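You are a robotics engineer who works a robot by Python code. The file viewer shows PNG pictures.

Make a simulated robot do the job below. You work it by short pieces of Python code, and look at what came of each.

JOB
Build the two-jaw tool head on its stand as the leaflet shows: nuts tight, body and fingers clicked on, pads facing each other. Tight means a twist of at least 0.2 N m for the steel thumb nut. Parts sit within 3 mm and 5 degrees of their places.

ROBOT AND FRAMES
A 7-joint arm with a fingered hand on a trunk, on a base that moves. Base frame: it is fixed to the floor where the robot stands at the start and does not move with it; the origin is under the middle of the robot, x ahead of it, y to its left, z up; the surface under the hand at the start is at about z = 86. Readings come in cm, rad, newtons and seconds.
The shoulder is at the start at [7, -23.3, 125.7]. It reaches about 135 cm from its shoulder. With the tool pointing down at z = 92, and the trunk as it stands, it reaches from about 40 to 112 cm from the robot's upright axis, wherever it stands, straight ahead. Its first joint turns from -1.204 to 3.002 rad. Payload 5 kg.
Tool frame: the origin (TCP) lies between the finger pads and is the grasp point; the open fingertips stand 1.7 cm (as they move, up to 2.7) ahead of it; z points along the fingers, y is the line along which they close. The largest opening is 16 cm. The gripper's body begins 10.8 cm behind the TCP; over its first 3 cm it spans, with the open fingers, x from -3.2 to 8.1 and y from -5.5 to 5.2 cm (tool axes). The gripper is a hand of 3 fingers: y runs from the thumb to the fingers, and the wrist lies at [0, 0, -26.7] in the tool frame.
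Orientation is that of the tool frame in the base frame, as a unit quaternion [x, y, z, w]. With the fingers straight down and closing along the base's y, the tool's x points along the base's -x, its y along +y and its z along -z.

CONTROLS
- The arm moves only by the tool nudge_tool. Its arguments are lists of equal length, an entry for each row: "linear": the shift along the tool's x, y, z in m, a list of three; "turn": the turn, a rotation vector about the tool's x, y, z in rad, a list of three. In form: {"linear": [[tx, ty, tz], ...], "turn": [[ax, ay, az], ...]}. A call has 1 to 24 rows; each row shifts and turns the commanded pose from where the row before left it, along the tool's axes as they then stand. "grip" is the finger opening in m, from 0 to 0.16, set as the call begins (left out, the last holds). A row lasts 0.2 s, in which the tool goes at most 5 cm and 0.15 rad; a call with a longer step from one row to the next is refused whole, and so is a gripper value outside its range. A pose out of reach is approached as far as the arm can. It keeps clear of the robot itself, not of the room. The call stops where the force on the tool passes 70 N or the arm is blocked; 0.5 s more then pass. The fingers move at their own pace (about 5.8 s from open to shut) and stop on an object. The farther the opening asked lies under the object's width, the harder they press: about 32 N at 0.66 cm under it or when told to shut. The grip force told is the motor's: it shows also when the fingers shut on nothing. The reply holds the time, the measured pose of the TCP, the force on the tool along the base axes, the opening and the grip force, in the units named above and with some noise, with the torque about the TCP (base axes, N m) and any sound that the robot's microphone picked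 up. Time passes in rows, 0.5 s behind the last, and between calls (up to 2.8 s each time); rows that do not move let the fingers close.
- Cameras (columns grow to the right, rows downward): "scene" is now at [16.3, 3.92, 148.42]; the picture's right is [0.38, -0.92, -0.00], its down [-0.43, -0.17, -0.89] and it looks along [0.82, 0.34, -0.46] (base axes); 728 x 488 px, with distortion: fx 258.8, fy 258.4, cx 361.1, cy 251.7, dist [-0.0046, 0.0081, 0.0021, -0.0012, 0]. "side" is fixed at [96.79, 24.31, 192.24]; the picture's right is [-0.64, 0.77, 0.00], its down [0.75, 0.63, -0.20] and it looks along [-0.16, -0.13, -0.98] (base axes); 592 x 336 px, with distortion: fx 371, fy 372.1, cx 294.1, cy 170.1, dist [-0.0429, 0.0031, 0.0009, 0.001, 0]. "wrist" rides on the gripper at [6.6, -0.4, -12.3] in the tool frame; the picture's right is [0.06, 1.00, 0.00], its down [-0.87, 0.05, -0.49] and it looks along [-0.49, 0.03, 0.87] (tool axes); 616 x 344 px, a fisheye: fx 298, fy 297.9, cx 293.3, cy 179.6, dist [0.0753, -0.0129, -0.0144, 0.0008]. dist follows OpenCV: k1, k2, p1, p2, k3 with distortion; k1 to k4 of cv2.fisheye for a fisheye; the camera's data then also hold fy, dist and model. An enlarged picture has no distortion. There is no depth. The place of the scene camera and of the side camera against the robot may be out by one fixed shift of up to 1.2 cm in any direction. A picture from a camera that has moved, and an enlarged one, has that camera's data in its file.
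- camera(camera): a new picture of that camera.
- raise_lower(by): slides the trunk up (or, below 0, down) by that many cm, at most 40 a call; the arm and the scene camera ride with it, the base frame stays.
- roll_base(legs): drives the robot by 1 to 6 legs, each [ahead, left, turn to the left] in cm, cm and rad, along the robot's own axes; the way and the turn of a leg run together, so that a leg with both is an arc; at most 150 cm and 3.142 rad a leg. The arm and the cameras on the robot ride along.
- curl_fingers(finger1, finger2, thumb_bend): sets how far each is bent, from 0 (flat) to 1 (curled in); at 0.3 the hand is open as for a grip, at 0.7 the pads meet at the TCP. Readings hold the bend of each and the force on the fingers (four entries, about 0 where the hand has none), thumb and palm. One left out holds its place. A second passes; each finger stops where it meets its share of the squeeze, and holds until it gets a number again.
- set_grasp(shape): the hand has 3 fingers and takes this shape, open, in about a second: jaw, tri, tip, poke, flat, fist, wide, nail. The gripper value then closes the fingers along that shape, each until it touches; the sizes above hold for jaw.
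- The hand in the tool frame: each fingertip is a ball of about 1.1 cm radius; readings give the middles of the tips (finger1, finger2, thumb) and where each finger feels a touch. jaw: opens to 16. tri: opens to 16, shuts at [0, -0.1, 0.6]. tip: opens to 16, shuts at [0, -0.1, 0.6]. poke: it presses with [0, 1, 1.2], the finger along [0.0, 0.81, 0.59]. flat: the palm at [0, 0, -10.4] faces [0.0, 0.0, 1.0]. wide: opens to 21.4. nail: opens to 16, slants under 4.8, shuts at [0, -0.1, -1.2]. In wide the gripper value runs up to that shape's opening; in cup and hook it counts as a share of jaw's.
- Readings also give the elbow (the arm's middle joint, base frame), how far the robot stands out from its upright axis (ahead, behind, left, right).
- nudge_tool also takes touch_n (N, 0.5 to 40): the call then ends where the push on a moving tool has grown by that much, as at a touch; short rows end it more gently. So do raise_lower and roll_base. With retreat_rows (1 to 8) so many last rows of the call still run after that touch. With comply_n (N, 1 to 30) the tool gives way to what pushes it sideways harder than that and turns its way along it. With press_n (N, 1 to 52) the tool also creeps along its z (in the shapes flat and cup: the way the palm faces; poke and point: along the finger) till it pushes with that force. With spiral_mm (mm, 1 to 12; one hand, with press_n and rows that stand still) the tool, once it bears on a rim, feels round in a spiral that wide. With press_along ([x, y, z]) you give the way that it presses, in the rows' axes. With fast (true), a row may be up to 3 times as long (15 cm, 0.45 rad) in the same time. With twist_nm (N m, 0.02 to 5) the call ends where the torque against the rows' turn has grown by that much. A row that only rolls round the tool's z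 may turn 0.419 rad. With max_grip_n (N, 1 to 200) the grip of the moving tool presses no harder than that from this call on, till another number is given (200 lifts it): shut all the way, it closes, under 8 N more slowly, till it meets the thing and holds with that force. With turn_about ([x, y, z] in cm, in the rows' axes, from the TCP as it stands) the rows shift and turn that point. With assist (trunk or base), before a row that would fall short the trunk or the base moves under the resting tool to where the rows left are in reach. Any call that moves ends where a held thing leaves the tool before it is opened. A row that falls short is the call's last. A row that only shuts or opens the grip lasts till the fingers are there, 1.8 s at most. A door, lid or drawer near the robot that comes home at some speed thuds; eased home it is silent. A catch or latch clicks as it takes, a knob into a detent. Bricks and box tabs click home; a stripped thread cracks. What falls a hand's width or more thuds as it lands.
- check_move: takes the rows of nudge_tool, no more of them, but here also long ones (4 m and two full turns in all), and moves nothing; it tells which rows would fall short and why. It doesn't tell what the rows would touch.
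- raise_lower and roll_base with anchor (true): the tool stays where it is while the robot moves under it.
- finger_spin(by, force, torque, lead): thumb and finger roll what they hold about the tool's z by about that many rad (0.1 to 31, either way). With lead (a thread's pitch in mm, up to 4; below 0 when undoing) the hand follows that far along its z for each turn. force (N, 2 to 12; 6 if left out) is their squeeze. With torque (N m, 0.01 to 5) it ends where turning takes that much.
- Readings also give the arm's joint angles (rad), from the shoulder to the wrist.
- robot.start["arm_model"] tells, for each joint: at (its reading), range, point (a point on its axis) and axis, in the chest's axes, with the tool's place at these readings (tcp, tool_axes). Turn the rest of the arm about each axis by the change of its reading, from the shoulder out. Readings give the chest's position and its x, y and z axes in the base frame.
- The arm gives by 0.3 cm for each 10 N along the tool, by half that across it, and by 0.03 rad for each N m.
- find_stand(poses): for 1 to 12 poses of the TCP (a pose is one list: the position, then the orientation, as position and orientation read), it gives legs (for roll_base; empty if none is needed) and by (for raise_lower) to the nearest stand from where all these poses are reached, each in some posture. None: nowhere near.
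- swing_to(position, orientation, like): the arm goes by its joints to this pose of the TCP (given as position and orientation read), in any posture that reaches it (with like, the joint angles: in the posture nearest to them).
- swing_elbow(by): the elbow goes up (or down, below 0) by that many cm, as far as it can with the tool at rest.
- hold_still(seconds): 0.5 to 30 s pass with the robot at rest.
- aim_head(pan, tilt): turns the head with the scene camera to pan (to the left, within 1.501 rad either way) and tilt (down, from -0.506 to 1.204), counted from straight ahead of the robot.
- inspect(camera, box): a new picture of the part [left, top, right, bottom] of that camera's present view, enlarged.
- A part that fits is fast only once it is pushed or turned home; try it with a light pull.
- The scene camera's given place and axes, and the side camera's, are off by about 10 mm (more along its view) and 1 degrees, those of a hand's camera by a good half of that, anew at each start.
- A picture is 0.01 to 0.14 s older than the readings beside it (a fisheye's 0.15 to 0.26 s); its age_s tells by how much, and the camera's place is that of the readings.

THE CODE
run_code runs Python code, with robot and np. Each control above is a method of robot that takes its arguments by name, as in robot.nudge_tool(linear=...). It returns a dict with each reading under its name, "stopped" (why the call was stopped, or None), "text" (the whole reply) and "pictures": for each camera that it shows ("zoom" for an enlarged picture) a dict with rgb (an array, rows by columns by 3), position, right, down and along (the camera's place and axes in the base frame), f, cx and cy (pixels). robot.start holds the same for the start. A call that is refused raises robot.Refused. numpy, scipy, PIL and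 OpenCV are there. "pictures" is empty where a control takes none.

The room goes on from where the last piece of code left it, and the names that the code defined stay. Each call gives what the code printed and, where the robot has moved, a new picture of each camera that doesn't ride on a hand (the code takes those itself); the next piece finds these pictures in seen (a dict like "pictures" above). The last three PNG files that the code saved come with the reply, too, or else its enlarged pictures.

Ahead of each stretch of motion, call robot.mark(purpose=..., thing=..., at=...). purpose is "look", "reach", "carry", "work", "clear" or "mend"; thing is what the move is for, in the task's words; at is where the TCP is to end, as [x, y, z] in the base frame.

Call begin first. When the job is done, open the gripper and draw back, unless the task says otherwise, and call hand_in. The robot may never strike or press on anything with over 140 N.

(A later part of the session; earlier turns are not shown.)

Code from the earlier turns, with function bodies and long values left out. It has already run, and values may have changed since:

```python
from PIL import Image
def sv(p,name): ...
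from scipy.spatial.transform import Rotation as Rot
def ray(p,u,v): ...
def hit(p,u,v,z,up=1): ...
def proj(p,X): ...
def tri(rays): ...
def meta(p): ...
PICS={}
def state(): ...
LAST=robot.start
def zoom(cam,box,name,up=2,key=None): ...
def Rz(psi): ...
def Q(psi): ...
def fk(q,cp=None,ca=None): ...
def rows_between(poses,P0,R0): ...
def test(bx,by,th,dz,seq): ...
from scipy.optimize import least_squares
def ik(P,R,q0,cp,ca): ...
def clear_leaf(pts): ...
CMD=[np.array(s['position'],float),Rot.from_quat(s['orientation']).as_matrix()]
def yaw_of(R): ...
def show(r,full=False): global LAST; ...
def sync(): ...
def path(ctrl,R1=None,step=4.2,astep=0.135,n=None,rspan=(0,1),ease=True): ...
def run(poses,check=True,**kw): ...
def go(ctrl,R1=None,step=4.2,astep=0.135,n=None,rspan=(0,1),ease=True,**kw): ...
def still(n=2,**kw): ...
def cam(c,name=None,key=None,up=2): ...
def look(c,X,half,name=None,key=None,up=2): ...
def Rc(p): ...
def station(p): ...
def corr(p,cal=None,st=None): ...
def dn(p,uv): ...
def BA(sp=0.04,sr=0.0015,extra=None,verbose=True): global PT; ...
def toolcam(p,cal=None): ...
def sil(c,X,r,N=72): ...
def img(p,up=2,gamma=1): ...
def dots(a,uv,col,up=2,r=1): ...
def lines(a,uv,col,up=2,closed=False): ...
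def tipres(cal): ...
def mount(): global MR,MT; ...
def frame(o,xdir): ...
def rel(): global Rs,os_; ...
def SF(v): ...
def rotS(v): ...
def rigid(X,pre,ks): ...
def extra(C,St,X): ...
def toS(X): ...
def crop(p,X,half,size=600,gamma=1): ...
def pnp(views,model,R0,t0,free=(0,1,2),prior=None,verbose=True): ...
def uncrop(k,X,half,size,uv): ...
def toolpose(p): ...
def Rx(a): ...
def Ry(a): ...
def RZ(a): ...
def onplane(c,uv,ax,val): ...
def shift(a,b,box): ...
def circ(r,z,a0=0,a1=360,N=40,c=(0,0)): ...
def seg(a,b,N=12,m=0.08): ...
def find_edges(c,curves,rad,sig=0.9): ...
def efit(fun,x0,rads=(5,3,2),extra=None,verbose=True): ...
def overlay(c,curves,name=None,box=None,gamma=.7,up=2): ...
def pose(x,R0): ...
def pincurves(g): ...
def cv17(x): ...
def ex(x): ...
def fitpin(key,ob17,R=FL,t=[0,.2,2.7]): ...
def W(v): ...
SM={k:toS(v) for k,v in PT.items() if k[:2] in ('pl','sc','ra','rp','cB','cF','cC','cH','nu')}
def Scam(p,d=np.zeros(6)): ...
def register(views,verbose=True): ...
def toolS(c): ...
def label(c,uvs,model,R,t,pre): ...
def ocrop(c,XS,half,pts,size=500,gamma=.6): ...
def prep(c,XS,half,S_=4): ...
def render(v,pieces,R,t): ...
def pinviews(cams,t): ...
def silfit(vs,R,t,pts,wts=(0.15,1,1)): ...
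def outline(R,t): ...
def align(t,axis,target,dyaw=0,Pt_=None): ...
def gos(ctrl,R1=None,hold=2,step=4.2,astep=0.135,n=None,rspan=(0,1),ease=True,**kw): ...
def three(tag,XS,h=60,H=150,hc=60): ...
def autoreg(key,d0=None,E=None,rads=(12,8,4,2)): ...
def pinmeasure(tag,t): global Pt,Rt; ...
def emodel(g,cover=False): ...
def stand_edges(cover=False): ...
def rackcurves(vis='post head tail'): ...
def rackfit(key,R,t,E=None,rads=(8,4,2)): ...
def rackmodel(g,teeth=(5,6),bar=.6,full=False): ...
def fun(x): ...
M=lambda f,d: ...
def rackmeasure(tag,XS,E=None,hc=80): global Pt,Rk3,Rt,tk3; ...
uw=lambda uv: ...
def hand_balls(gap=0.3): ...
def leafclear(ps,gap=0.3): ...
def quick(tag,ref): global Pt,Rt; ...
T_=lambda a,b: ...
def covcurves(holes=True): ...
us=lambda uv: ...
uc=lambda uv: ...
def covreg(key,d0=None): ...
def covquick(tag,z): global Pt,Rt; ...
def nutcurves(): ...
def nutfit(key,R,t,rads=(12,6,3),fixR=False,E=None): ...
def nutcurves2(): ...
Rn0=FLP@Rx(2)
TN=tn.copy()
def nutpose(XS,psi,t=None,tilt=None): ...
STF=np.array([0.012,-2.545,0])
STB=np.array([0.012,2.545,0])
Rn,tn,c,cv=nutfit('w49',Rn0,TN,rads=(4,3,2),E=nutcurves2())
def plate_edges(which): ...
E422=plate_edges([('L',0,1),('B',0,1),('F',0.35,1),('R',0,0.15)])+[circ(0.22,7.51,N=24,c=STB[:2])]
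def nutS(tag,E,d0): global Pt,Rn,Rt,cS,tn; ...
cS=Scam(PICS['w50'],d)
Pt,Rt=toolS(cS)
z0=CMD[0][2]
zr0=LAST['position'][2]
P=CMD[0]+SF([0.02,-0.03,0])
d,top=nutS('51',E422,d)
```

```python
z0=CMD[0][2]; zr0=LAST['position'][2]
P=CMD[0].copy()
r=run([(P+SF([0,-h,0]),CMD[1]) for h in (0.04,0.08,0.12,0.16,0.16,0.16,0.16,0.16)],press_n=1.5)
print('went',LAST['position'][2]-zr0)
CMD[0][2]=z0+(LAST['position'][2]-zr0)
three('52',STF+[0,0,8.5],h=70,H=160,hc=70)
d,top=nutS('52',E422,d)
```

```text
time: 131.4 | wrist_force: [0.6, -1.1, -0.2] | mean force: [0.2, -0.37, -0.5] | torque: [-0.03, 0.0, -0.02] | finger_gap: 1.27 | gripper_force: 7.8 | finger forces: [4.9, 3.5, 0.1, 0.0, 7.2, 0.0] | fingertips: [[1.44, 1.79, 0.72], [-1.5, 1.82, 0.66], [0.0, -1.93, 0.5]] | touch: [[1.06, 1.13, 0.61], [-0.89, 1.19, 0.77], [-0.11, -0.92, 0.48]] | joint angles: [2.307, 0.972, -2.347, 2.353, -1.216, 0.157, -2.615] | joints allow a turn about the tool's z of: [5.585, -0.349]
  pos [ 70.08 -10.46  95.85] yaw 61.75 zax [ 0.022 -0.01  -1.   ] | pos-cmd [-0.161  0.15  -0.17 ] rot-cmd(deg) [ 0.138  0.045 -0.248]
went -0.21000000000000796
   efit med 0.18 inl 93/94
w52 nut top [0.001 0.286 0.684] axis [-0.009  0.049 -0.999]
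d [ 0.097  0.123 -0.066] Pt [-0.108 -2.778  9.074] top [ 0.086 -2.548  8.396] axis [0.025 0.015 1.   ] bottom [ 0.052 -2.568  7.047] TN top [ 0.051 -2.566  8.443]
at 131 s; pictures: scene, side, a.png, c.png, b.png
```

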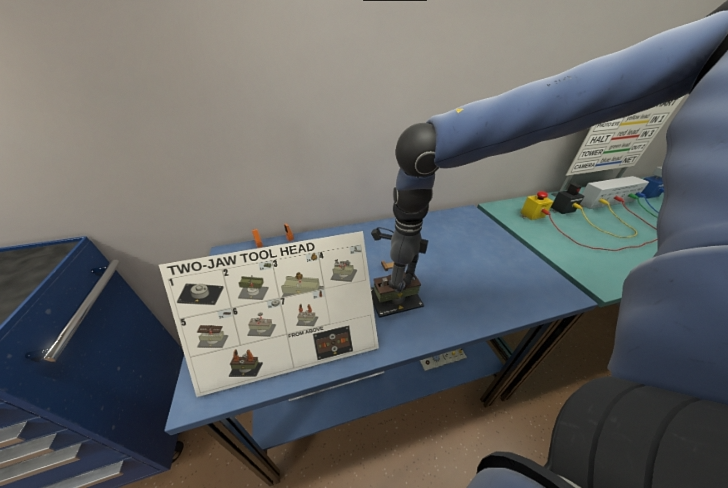

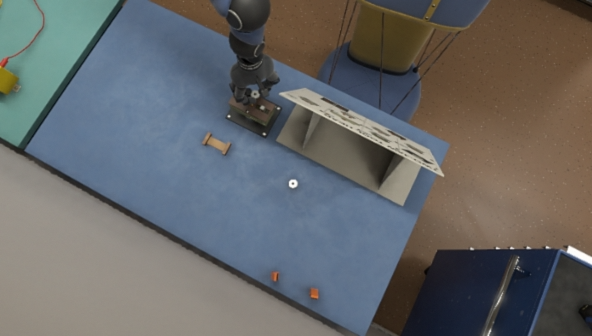

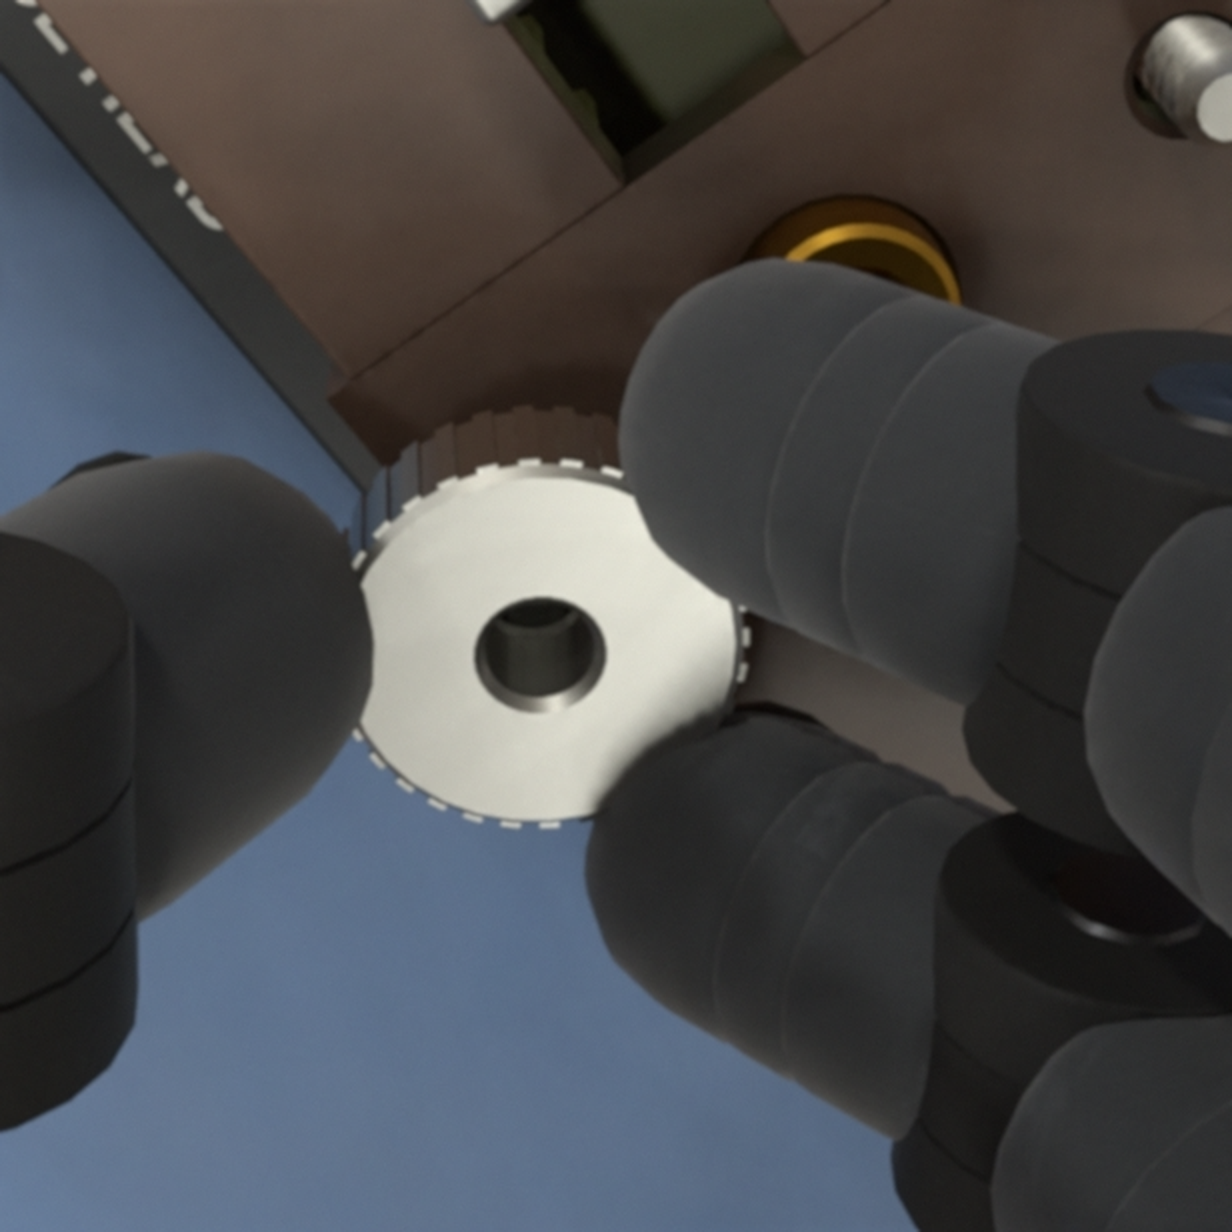

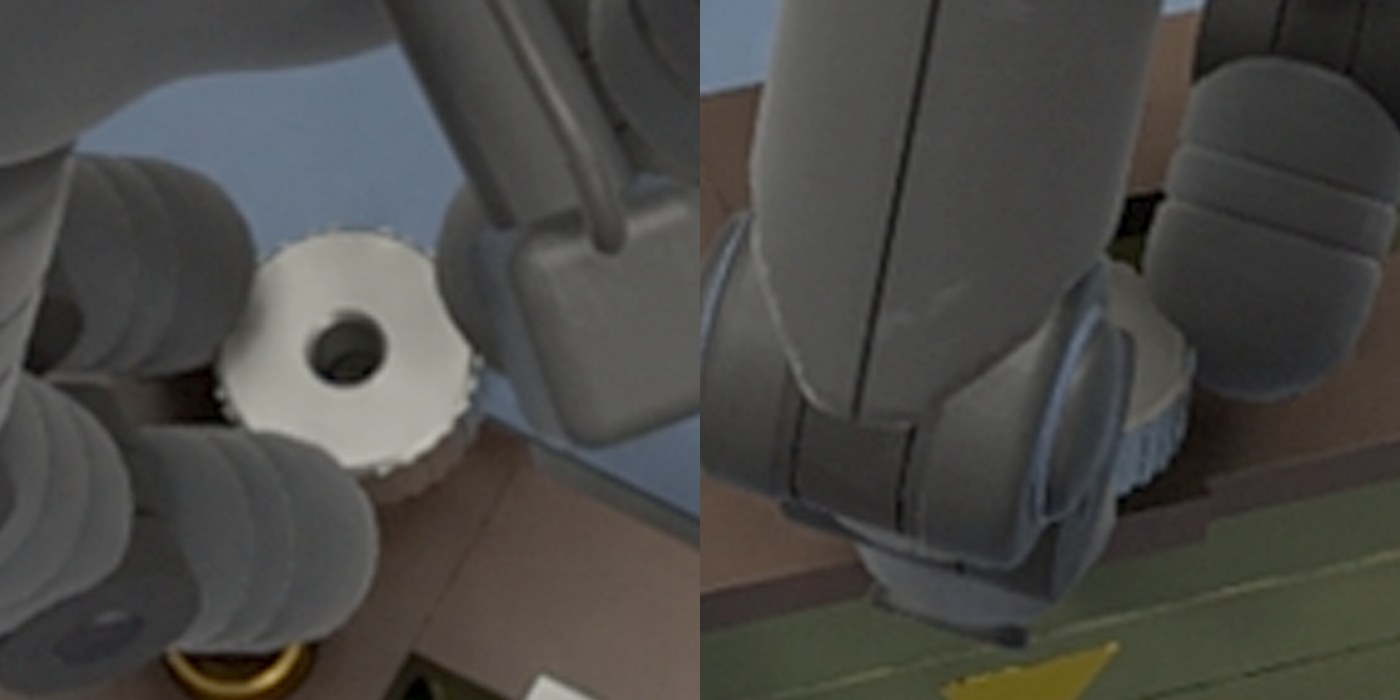

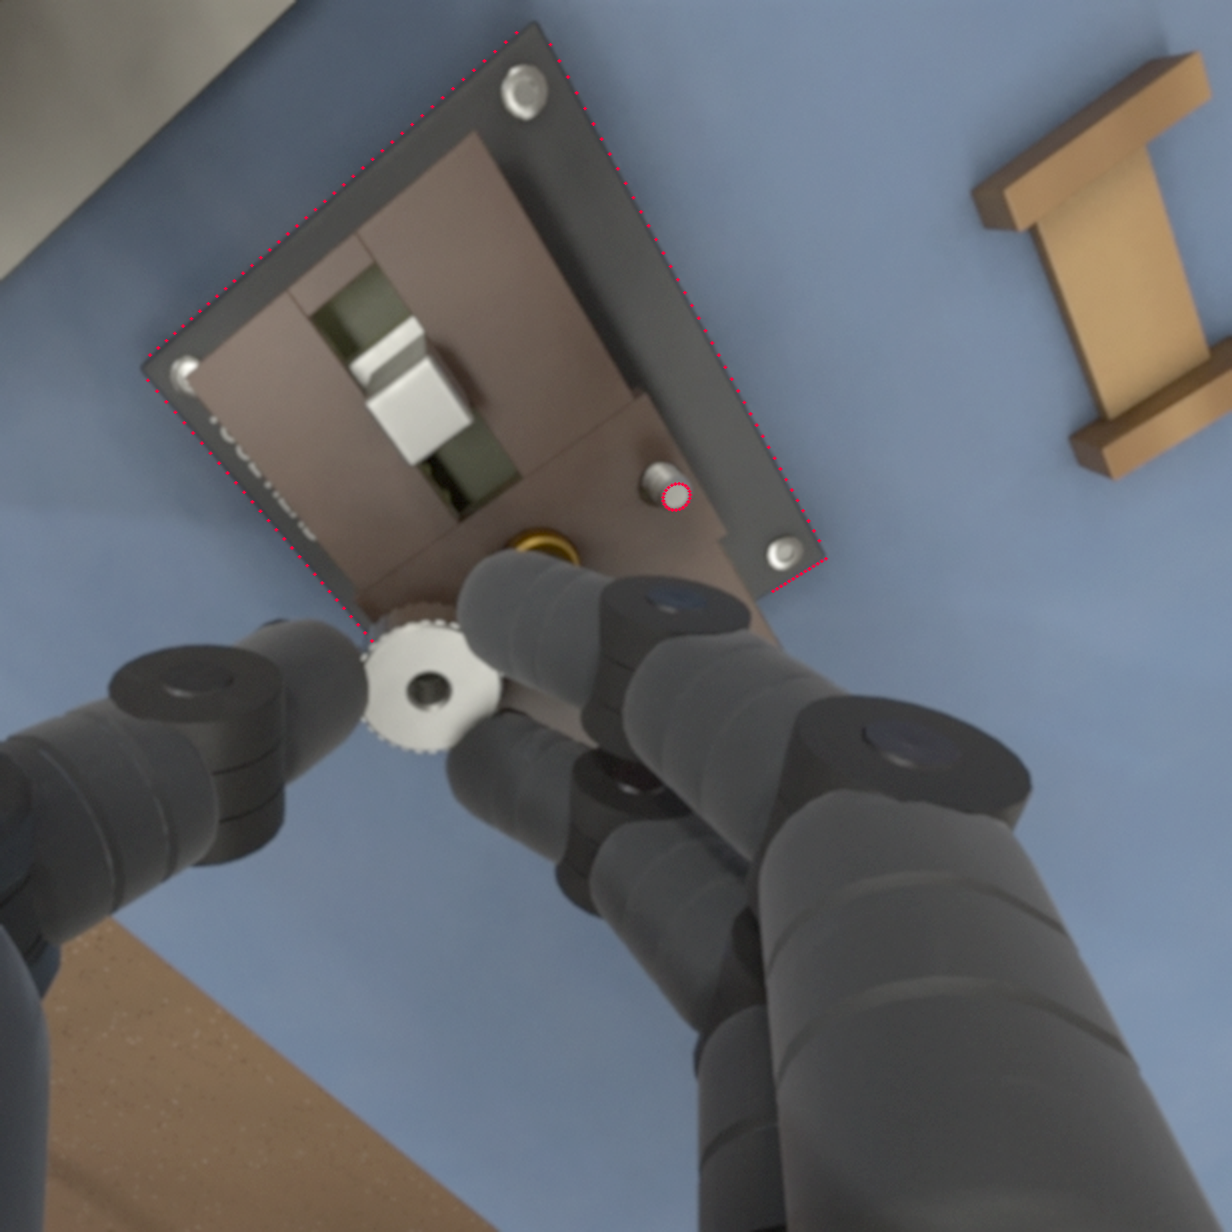

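```python
z0=CMD[0][2]; zr0=LAST['position'][2]
r=still(5,press_n=3)
print('went',LAST['position'][2]-zr0)
CMD[0][2]=z0+(LAST['position'][2]-zr0)
three('53',STF+[0,0,8.5],h=70,H=160,hc=70)
d,top=nutS('53',E422,d)
```

```text
time: 132.6 | wrist_force: [-1.3, -0.4, 3.6] | mean force: [-0.46, -0.24, 1.74] | torque: [0.0, -0.05, -0.02] | finger_gap: 1.26 | gripper_force: 7.8 | finger forces: [5.0, 4.0, 0.0, 0.0, 8.4, 0.1] | fingertips: [[1.44, 1.79, 0.72], [-1.5, 1.82, 0.66], [0.0, -1.93, 0.5]] | touch: [[1.04, 1.09, 0.68], [-0.9, 1.22, 0.7], [-0.12, -0.88, 0.52]] | joint angles: [2.302, 0.972, -2.347, 2.351, -1.215, 0.152, -2.615] | joints allow a turn about the tool's z of: [5.585, -0.349]
  pos [ 70.15 -10.52  95.73] yaw 61.59 zax [ 0.022 -0.01  -1.   ] | pos-cmd [-0.091  0.09  -0.08 ] rot-cmd(deg) [ 0.14   0.044 -0.405]
went -0.11999999999999034
   efit med 0.16 inl 92/94
w53 nut top [-0.003  0.265  0.655] axis [-0.004  0.022 -1.   ]
d [ 0.041  0.128 -0.176] Pt [-0.103 -2.754  8.86 ] top [ 0.08  -2.543  8.211] axis [ 0.004 -0.003  1.   ] bottom [ 0.074 -2.538  6.861] TN top [ 0.056 -2.541  8.23 ]
at 133 s; pictures: scene, side, a.png, c.png, b.png
```

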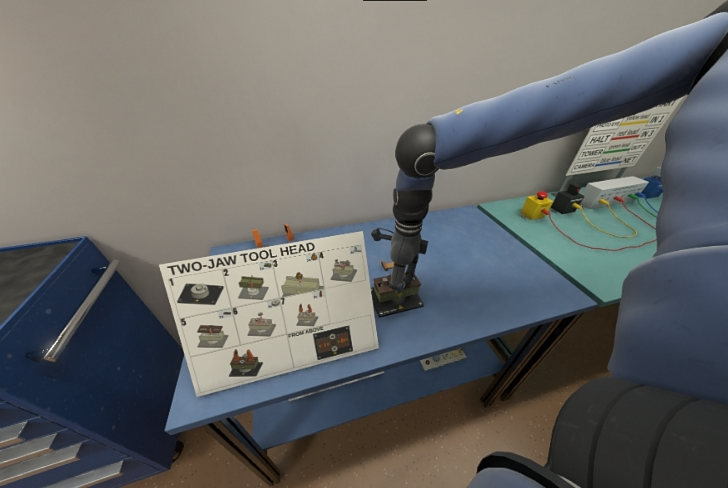

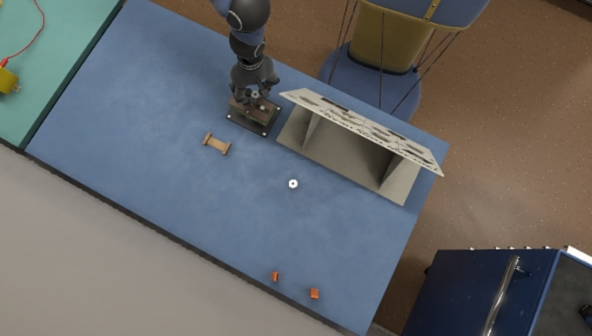

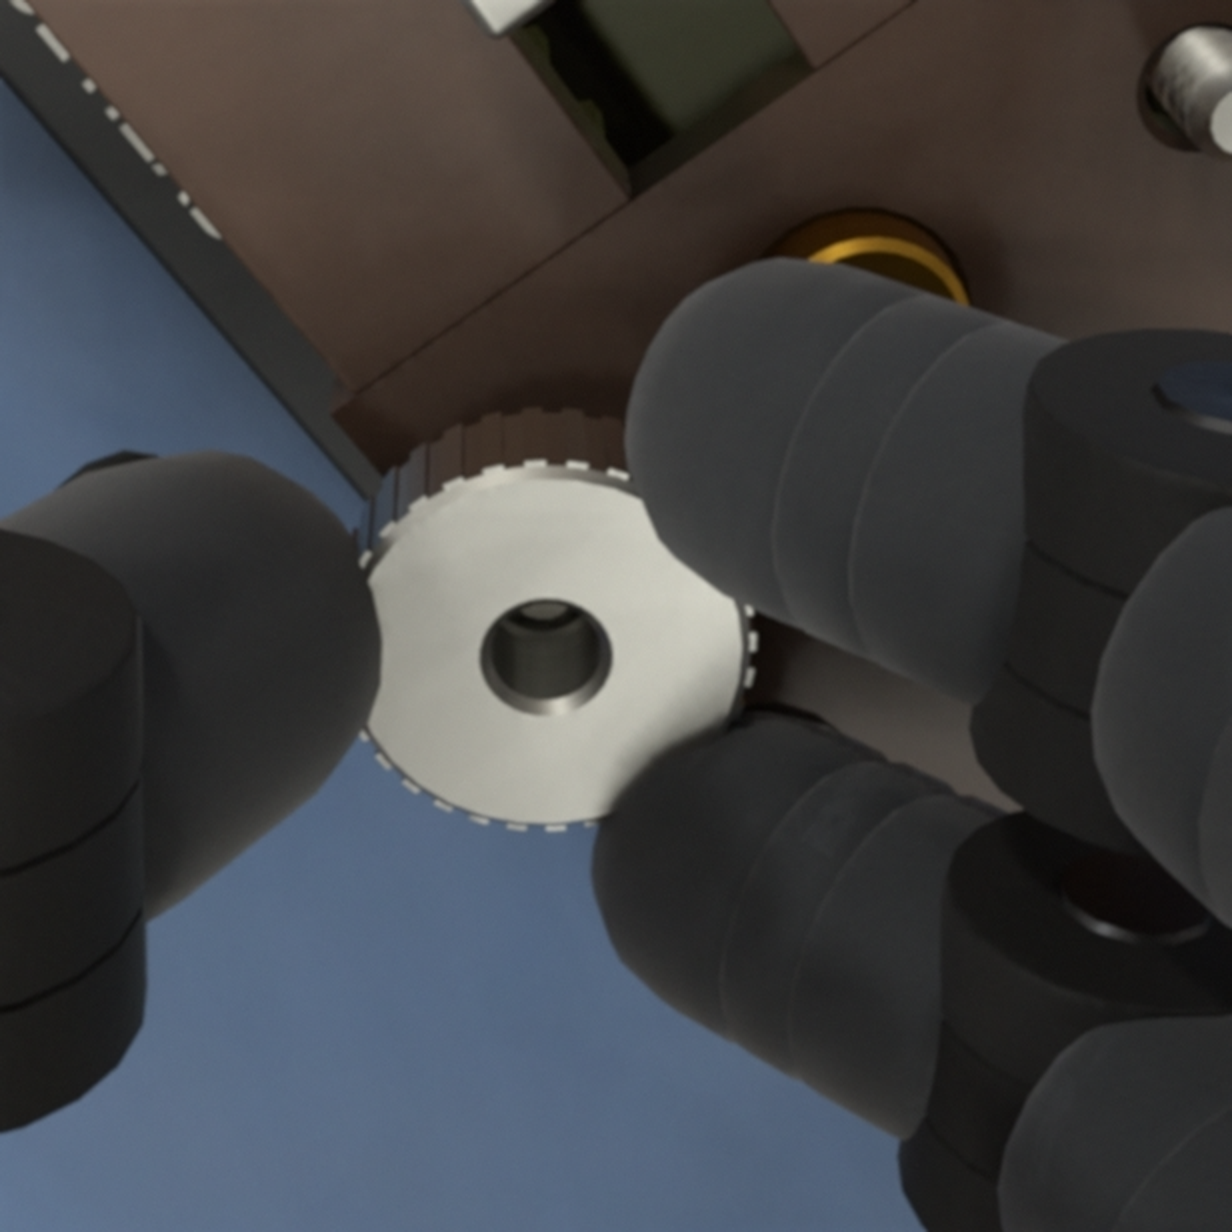

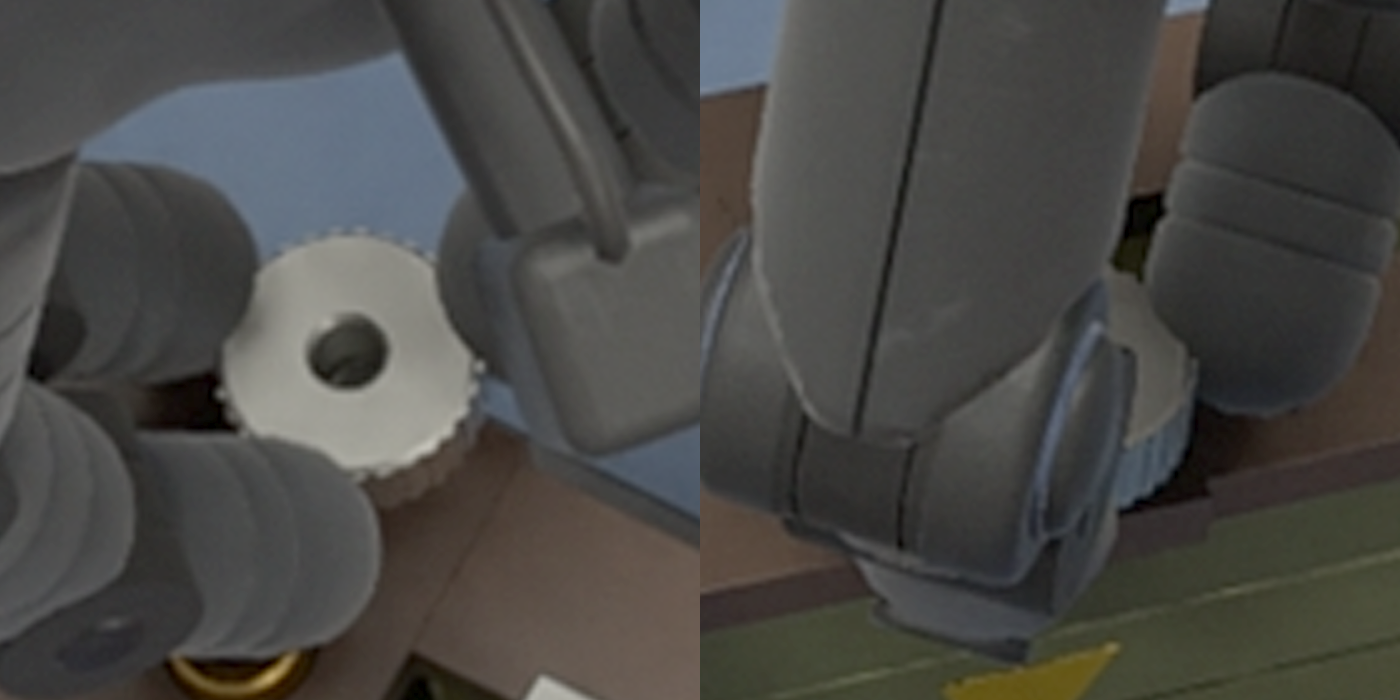

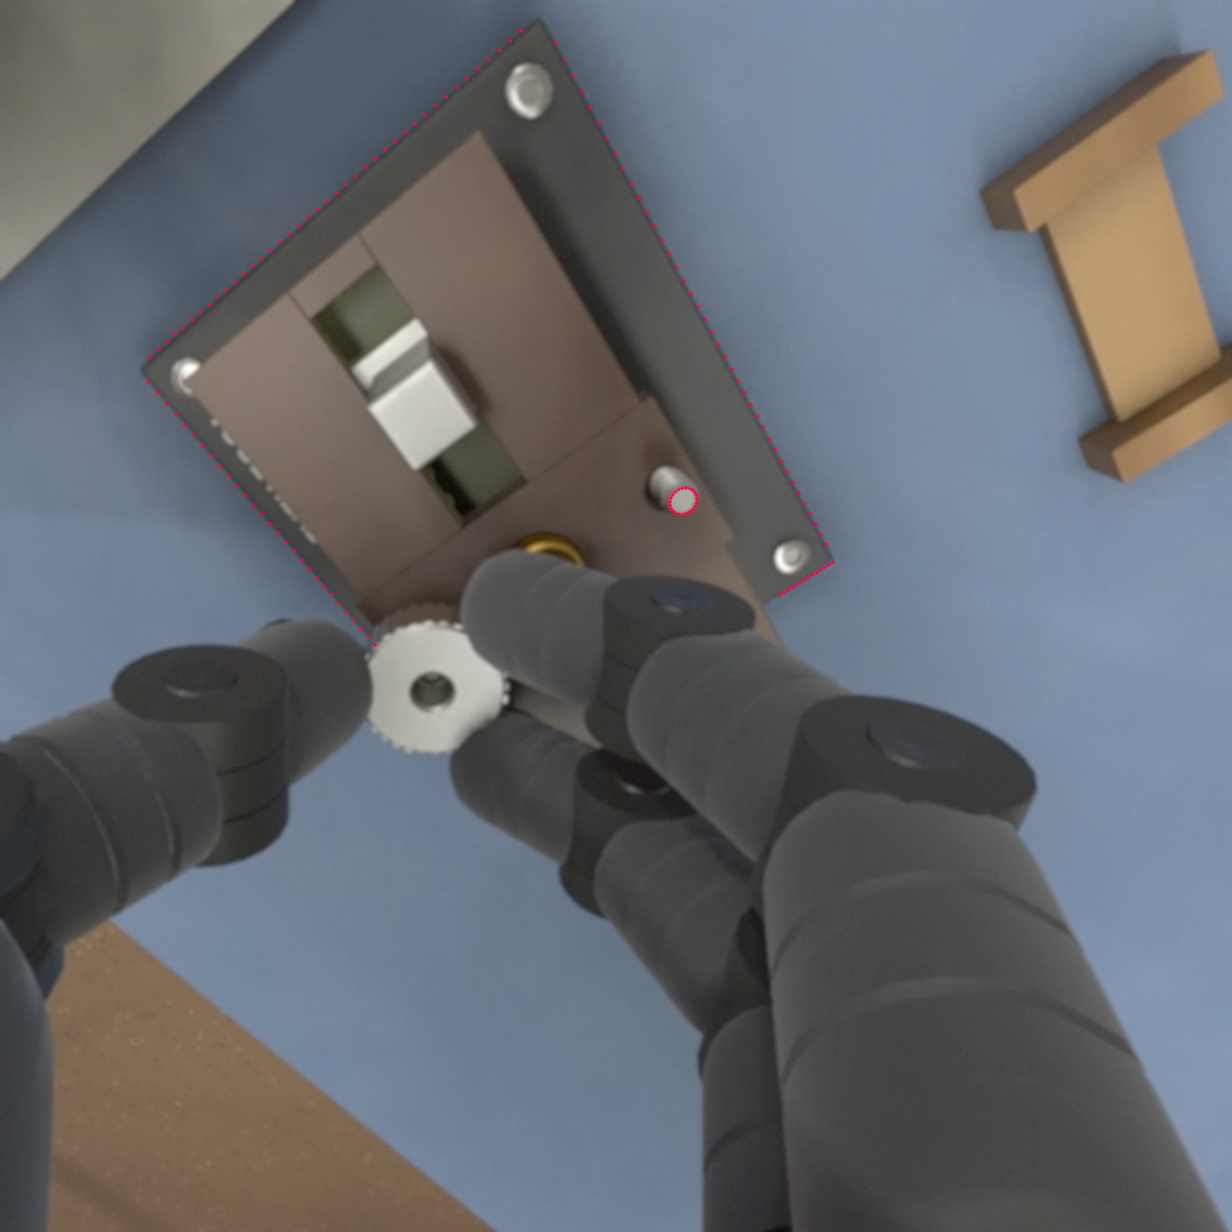

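```python
d=register({'w53b':dict(pl2=(141,369),pl3=(539,19),pl4=(834,561),studB=(682.5,501),sc3=(530,92),sc4=(792,558))})
cS=Scam(PICS['w53'],d); Pt,Rt=toolS(cS); print(Pt,Pt+Rt@tn)
tc=toolcam(PICS['w53b']); sc=Scam(PICS['c53'])
uv=dn(PICS['c53'],uncrop('c53',W(STF+[0,0,8.5]),70,700,(388,430)))
def f(x):
    w,y,z=x; return np.r_[proj(tc,[w,y,z])[0]-dn(PICS['w53b'],(203,679)),proj(sc,Pt+Rt@[-w,y,z])[0]-uv]
r=least_squares(f,[1.2,-4,-1]); print('thumb joint',r.x,r.fun); w=r.x[0]
print('slant',np.degrees(np.arctan2(-r.x[1]-1.93,0.48-r.x[2])),np.hypot(-r.x[1]-1.93,0.48-r.x[2]))
for ww in (w,w-0.1):
    X=onplane(tc,(681,598),0,1.5+ww); print('finger joint',X,np.degrees(np.arctan2(X[1]-1.75,0.62-X[2])),np.hypot(X[1]-1.75,0.62-X[2]))
# post top height from the wrist picture
cb=Scam(PICS['w53b'],d)
for z in (8.3,8.39,8.5): print(z,[onplane(cb,u,2,z)[:2] for u in ((370,408),(432,361),(476,425),(415,470))])
look('scene',W([0,-2,8]),60,None,'c53z'); Image.fromarray(crop(PICS['c53z'],W([0,-2,8]),140,1200,.6)).save('a.png')
```

```text
reg ['w53b'] [-0.042  0.085 -0.006] [-0.007  0.075 -0.067] rms 0.38
[-0.171 -2.761  9.024] [ 0.012 -2.548  8.375]
thumb joint [ 1.315 -2.932 -1.984] [0.927 3.949 4.296 4.461]
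slant 22.12063286588224 2.6597743538555907
finger joint [ 2.815  3.465 -1.425] 39.99127166511159 2.6691775744472066
finger joint [ 2.715  3.547 -1.174] 45.050753889758845 2.5388182837886557
8.3 [array([-4.282, -0.505]), array([-4.265,  0.6  ]), array([-3.166,  0.592]), array([-3.173, -0.523])]
8.39 [array([-4.294, -0.491]), array([-4.277,  0.606]), array([-3.186,  0.599]), array([-3.193, -0.509])]
8.5 [array([-4.309, -0.475]), array([-4.292,  0.614]), array([-3.21 ,  0.607]), array([-3.217, -0.492])]
at 133 s; pictures: a.png
```

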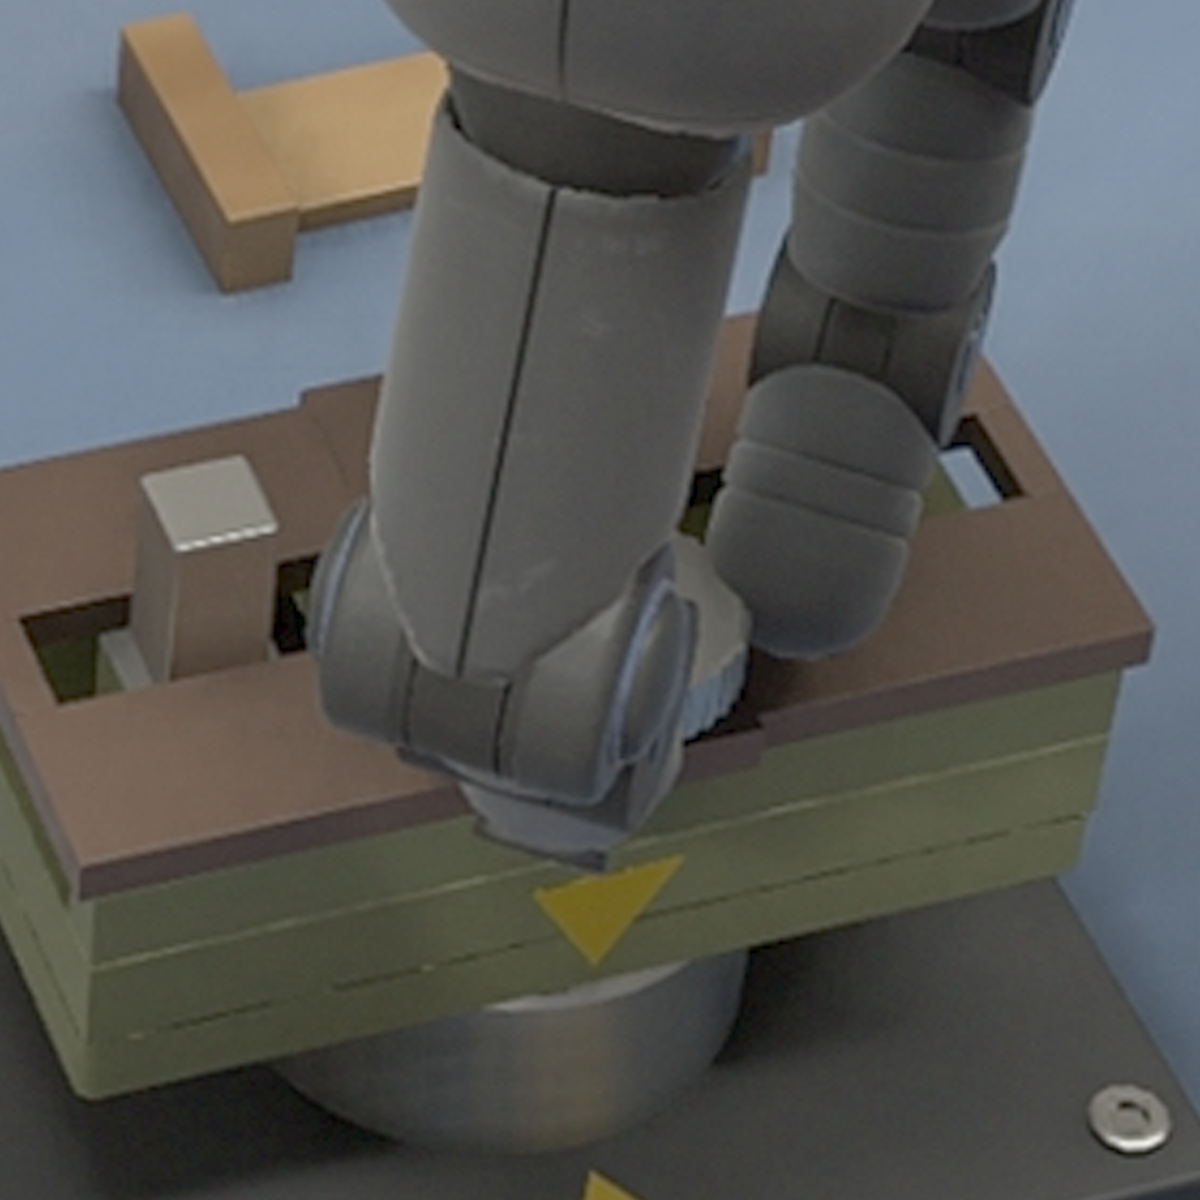

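```python
sc=Scam(PICS['c53z']); uv=dn(PICS['c53z'],uncrop('c53z',W([0,-2,8]),140,1200,(971,365)))
def f(x):
    w,y,z=x; return np.r_[proj(tc,[1.5+w,y,z])[0]-dn(PICS['w53b'],(681,598)),proj(sc,Pt+Rt@[-1.5-w,y,z])[0]-uv]
r=least_squares(f,[1.2,4,-1]); print('finger joint',r.x,r.fun); w=r.x[0]
print('slant',np.degrees(np.arctan2(r.x[1]-1.75,0.62-r.x[2])),np.hypot(r.x[1]-1.75,0.62-r.x[2]))
for ww in (w,w+.07):
    X=onplane(tc,(203,679),0,ww); print('thumb',X,np.degrees(np.arctan2(-X[1]-1.93,0.5-X[2])),np.hypot(-X[1]-1.93,0.5-X[2]))
cr=[(139,474),(244,455),(279,530),(175,551)]; wr=[(432,361),(476,425),(415,470),(370,408)]
for a,b in zip(cr,wr):
    print(tri([ray(sc,*dn(PICS['c53z'],uncrop('c53z',W([0,-2,8]),140,1200,a))),ray(cb,*dn(cb,b))]))
```

```text
finger joint [ 1.125  3.62  -0.947] [-0.006 -0.024 -0.026 -0.03 ]
slant 50.03125617961806 2.4397372109630293
thumb [ 1.125 -3.092 -1.415] 31.237363456434096 2.240236064328049
thumb [ 1.195 -3.06  -1.544] 28.930168936799014 2.335242559198162
(array([-4.29 ,  0.616,  8.576]), [np.float64(0.013024405731266507), np.float64(0.013024405731270955)])
(array([-3.152,  0.597,  8.539]), [np.float64(0.06577703090632761), np.float64(0.06577703090633089)])
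(array([-3.153, -0.507,  8.478]), [np.float64(0.05799105414518503), np.float64(0.057991054145185746)])
(array([-4.284, -0.483,  8.481]), [np.float64(0.023289977102250017), np.float64(0.023289977102248016)])
at 133 s; pictures: none, as the robot has not moved
```

```python
robot.mark(purpose='work',thing='first thumb nut',at=W(STF+[0,0,9.0]).tolist())
TN=np.array([0.0,0.265,0.655]); PSI=422
def spinposes(degs,dz=None):
    C=CMD[0]+CMD[1]@TN; out=[]
    for i,a in enumerate(degs):
        R=RZ(a)@CMD[1]; out.append((C-R@TN+[0,0,0 if dz is None else dz[i]],R))
    return out
zr0=LAST['position'][2]; z0=CMD[0][2]
r=run(spinposes(-np.arange(1,11)*8.5),press_n=3,twist_nm=0.13); PSI-=85
print('went',LAST['position'][2]-zr0)
three('54',STF+[0,0,8.5],h=70,H=160,hc=110)
```

```text
time: 135.1 | wrist_force: [2.4, -1.3, 1.8] | torque: [-0.01, -0.03, 0.04] | finger_gap: 1.38 | gripper_force: 7.4 | finger forces: [6.7, 3.2, 0.0, 0.0, 7.4, 0.0] | fingertips: [[1.56, 1.77, 0.63], [-1.49, 1.66, 0.62], [0.0, -1.93, 0.5]] | touch: [[1.02, 1.1, 0.58], [-1.01, 1.15, 0.64], [-0.02, -0.91, 0.51]] | joint angles: [2.22, 0.988, -2.244, 2.321, -1.29, 0.18, -1.145] | joints allow a turn about the tool's z of: [4.014, -1.745]
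  pos [ 70.5  -10.36  95.62] yaw 336.57 zax [-0.01  -0.029 -1.   ] | pos-cmd [-0.1    0.123 -0.07 ] rot-cmd(deg) [-0.26  -0.024 -0.427]
went -0.10999999999999943
at 135 s; pictures: scene, side, a.png, b.png, c.png
```

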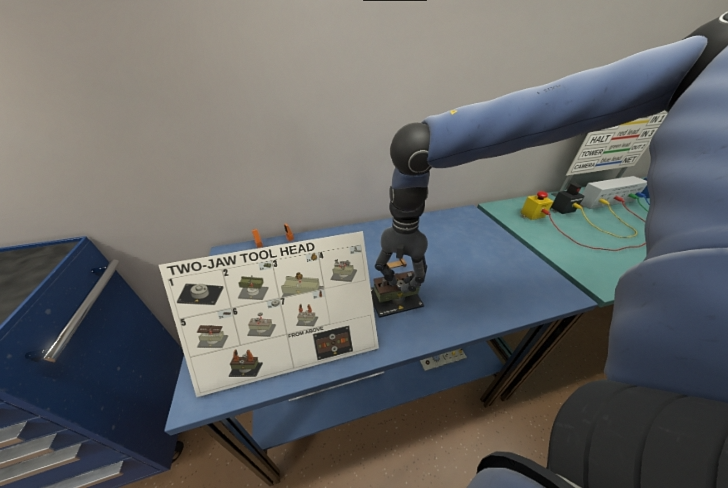

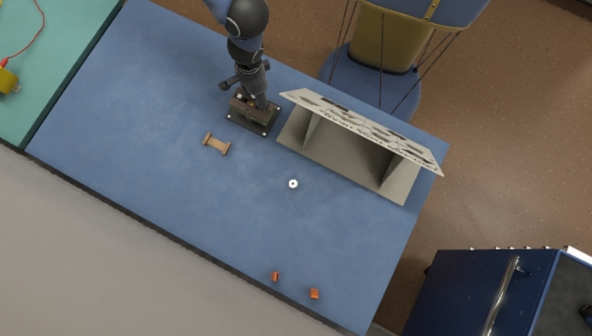

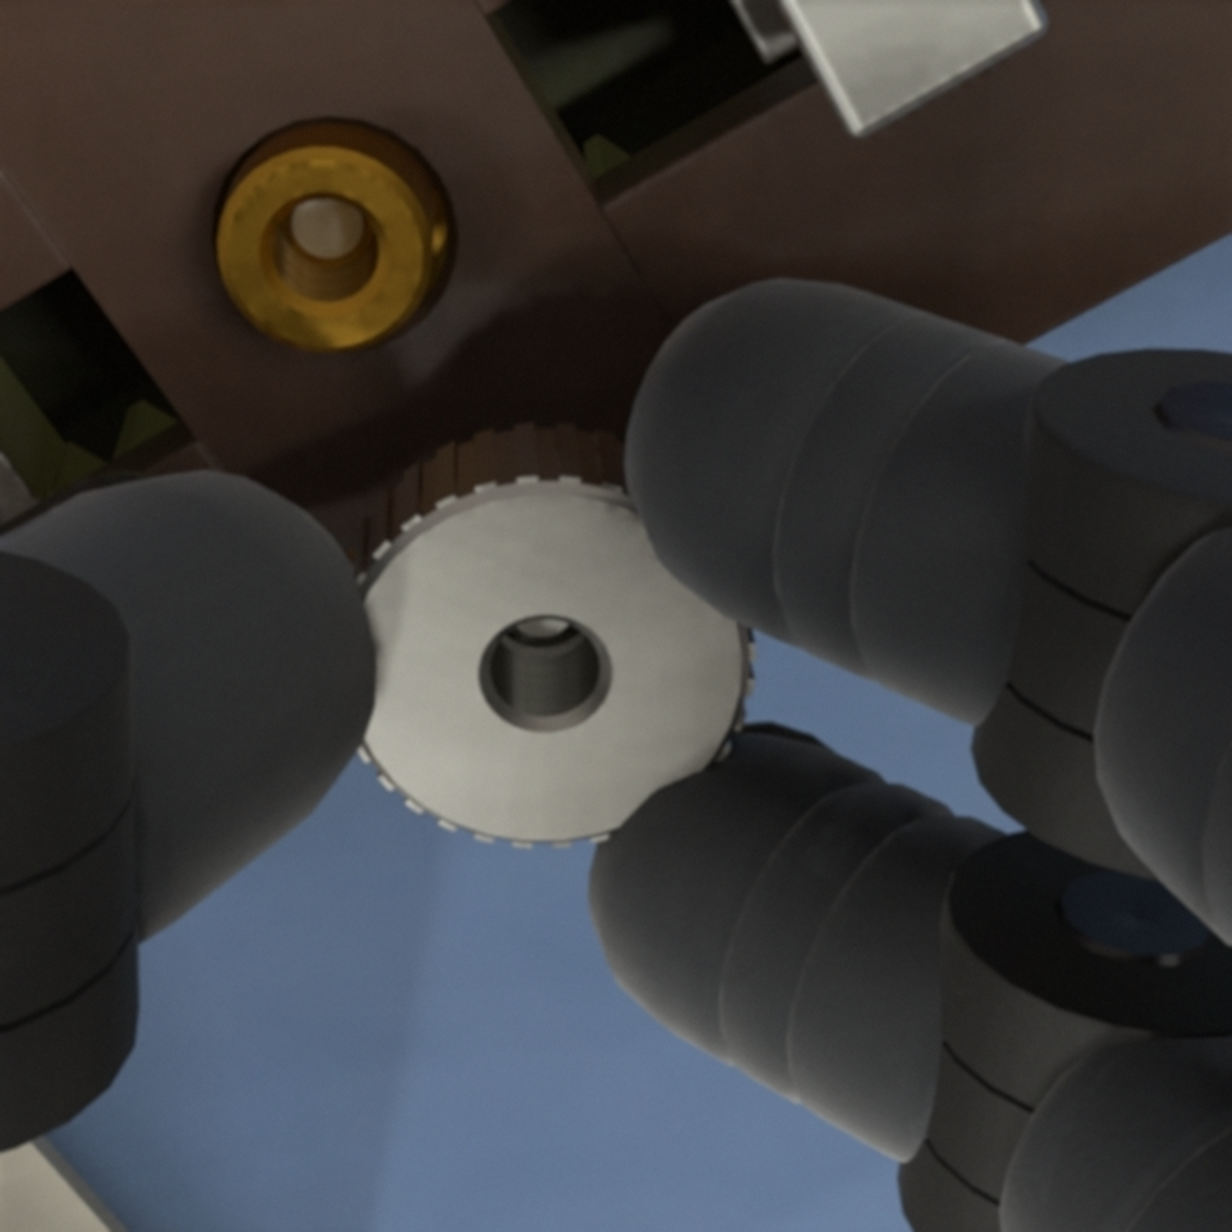

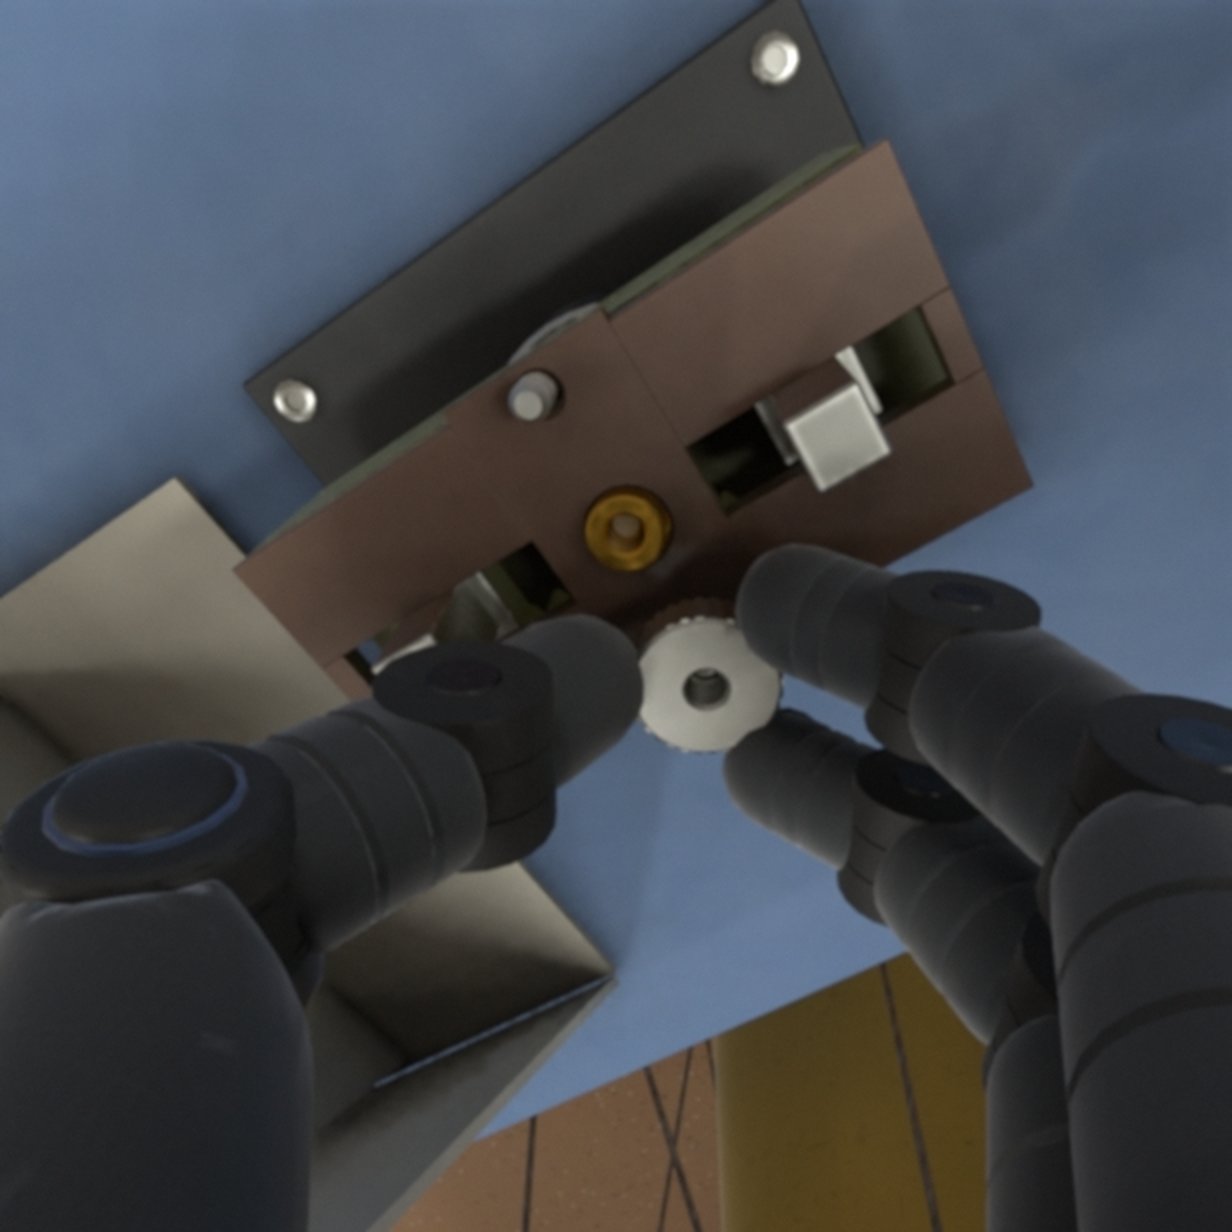

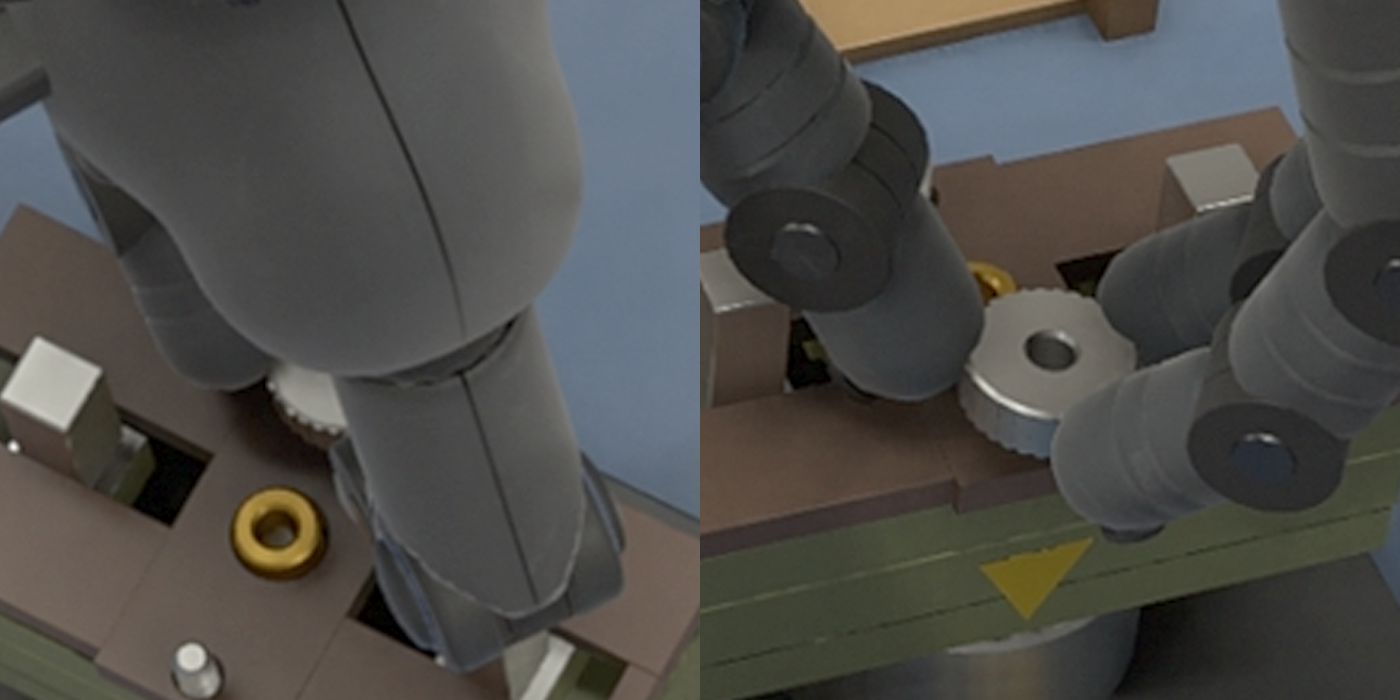

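```python
def spin(degs,dz=None,shift=None,**kw):
    """turn about the vertical through the nut's middle"""
    global PSI
    degs=np.array(degs,float); n=len(degs); dz=np.zeros(n) if dz is None else np.array(dz,float)
    sh=np.zeros((n,3)) if shift is None else np.array(shift,float); sh=sh+np.c_[np.zeros((n,2)),dz]
    C=CMD[0]+CMD[1]@TN; R=CMD[1]; L=[];T=[]; prev=np.zeros(3)
    for a,s in zip(degs,sh):
        Rn_=RZ(a)@CMD[1]; L.append((R.T@(s-prev)/100).tolist()); T.append(Rot.from_matrix(R.T@Rn_).as_rotvec().tolist()); R=Rn_; prev=s
    r=robot.nudge_tool(linear=L,turn=T,turn_about=TN.tolist(),**kw)
    CMD[0],CMD[1]=C+prev-R@TN,R; PSI+=degs[-1]
    return show(r)
try:
    r=spin(-np.cumsum([12,20,22,22,22,20,12]),press_n=3,twist_nm=0.13)
except robot.Refused as e:
    print('refused',e)
    r=spin(-np.linspace(0,130,17)[1:],press_n=3,twist_nm=0.13)
print('went',LAST['position'][2]-zr0,PSI)
three('55',STF+[0,0,8.5],h=70,H=160,hc=110)
```

```text
time: 136.4 | wrist_force: [-2.7, 6.1, 1.5] | torque: [0.04, 0.01, -0.01] | finger_gap: 1.38 | gripper_force: 8.2 | finger forces: [5.6, 4.1, 0.1, 0.0, 7.8, 0.0] | fingertips: [[1.5, 2.01, 0.68], [-1.44, 1.16, 0.5], [0.0, -1.93, 0.5]] | touch: [[0.99, 1.2, 0.77], [-0.69, 0.94, 0.52], [0.08, -0.97, 0.48]] | joint angles: [2.178, 1.021, -2.183, 2.313, -1.316, 0.188, -0.609] | joints allow a turn about the tool's z of: [3.491, -2.269] | stopped in row 3: the torque grew by the amount asked; the commanded pose is now the measured one
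  pos [ 70.43 -10.29  95.71] yaw 304.71 zax [-0.026 -0.002 -1.   ] | pos-cmd [-0.188  0.704  0.02 ] rot-cmd(deg) [ 0.761 -0.431 97.706]
went -0.020000000000010232 207.0
at 136 s; pictures: scene, side, a.png, b.png, c.png
```

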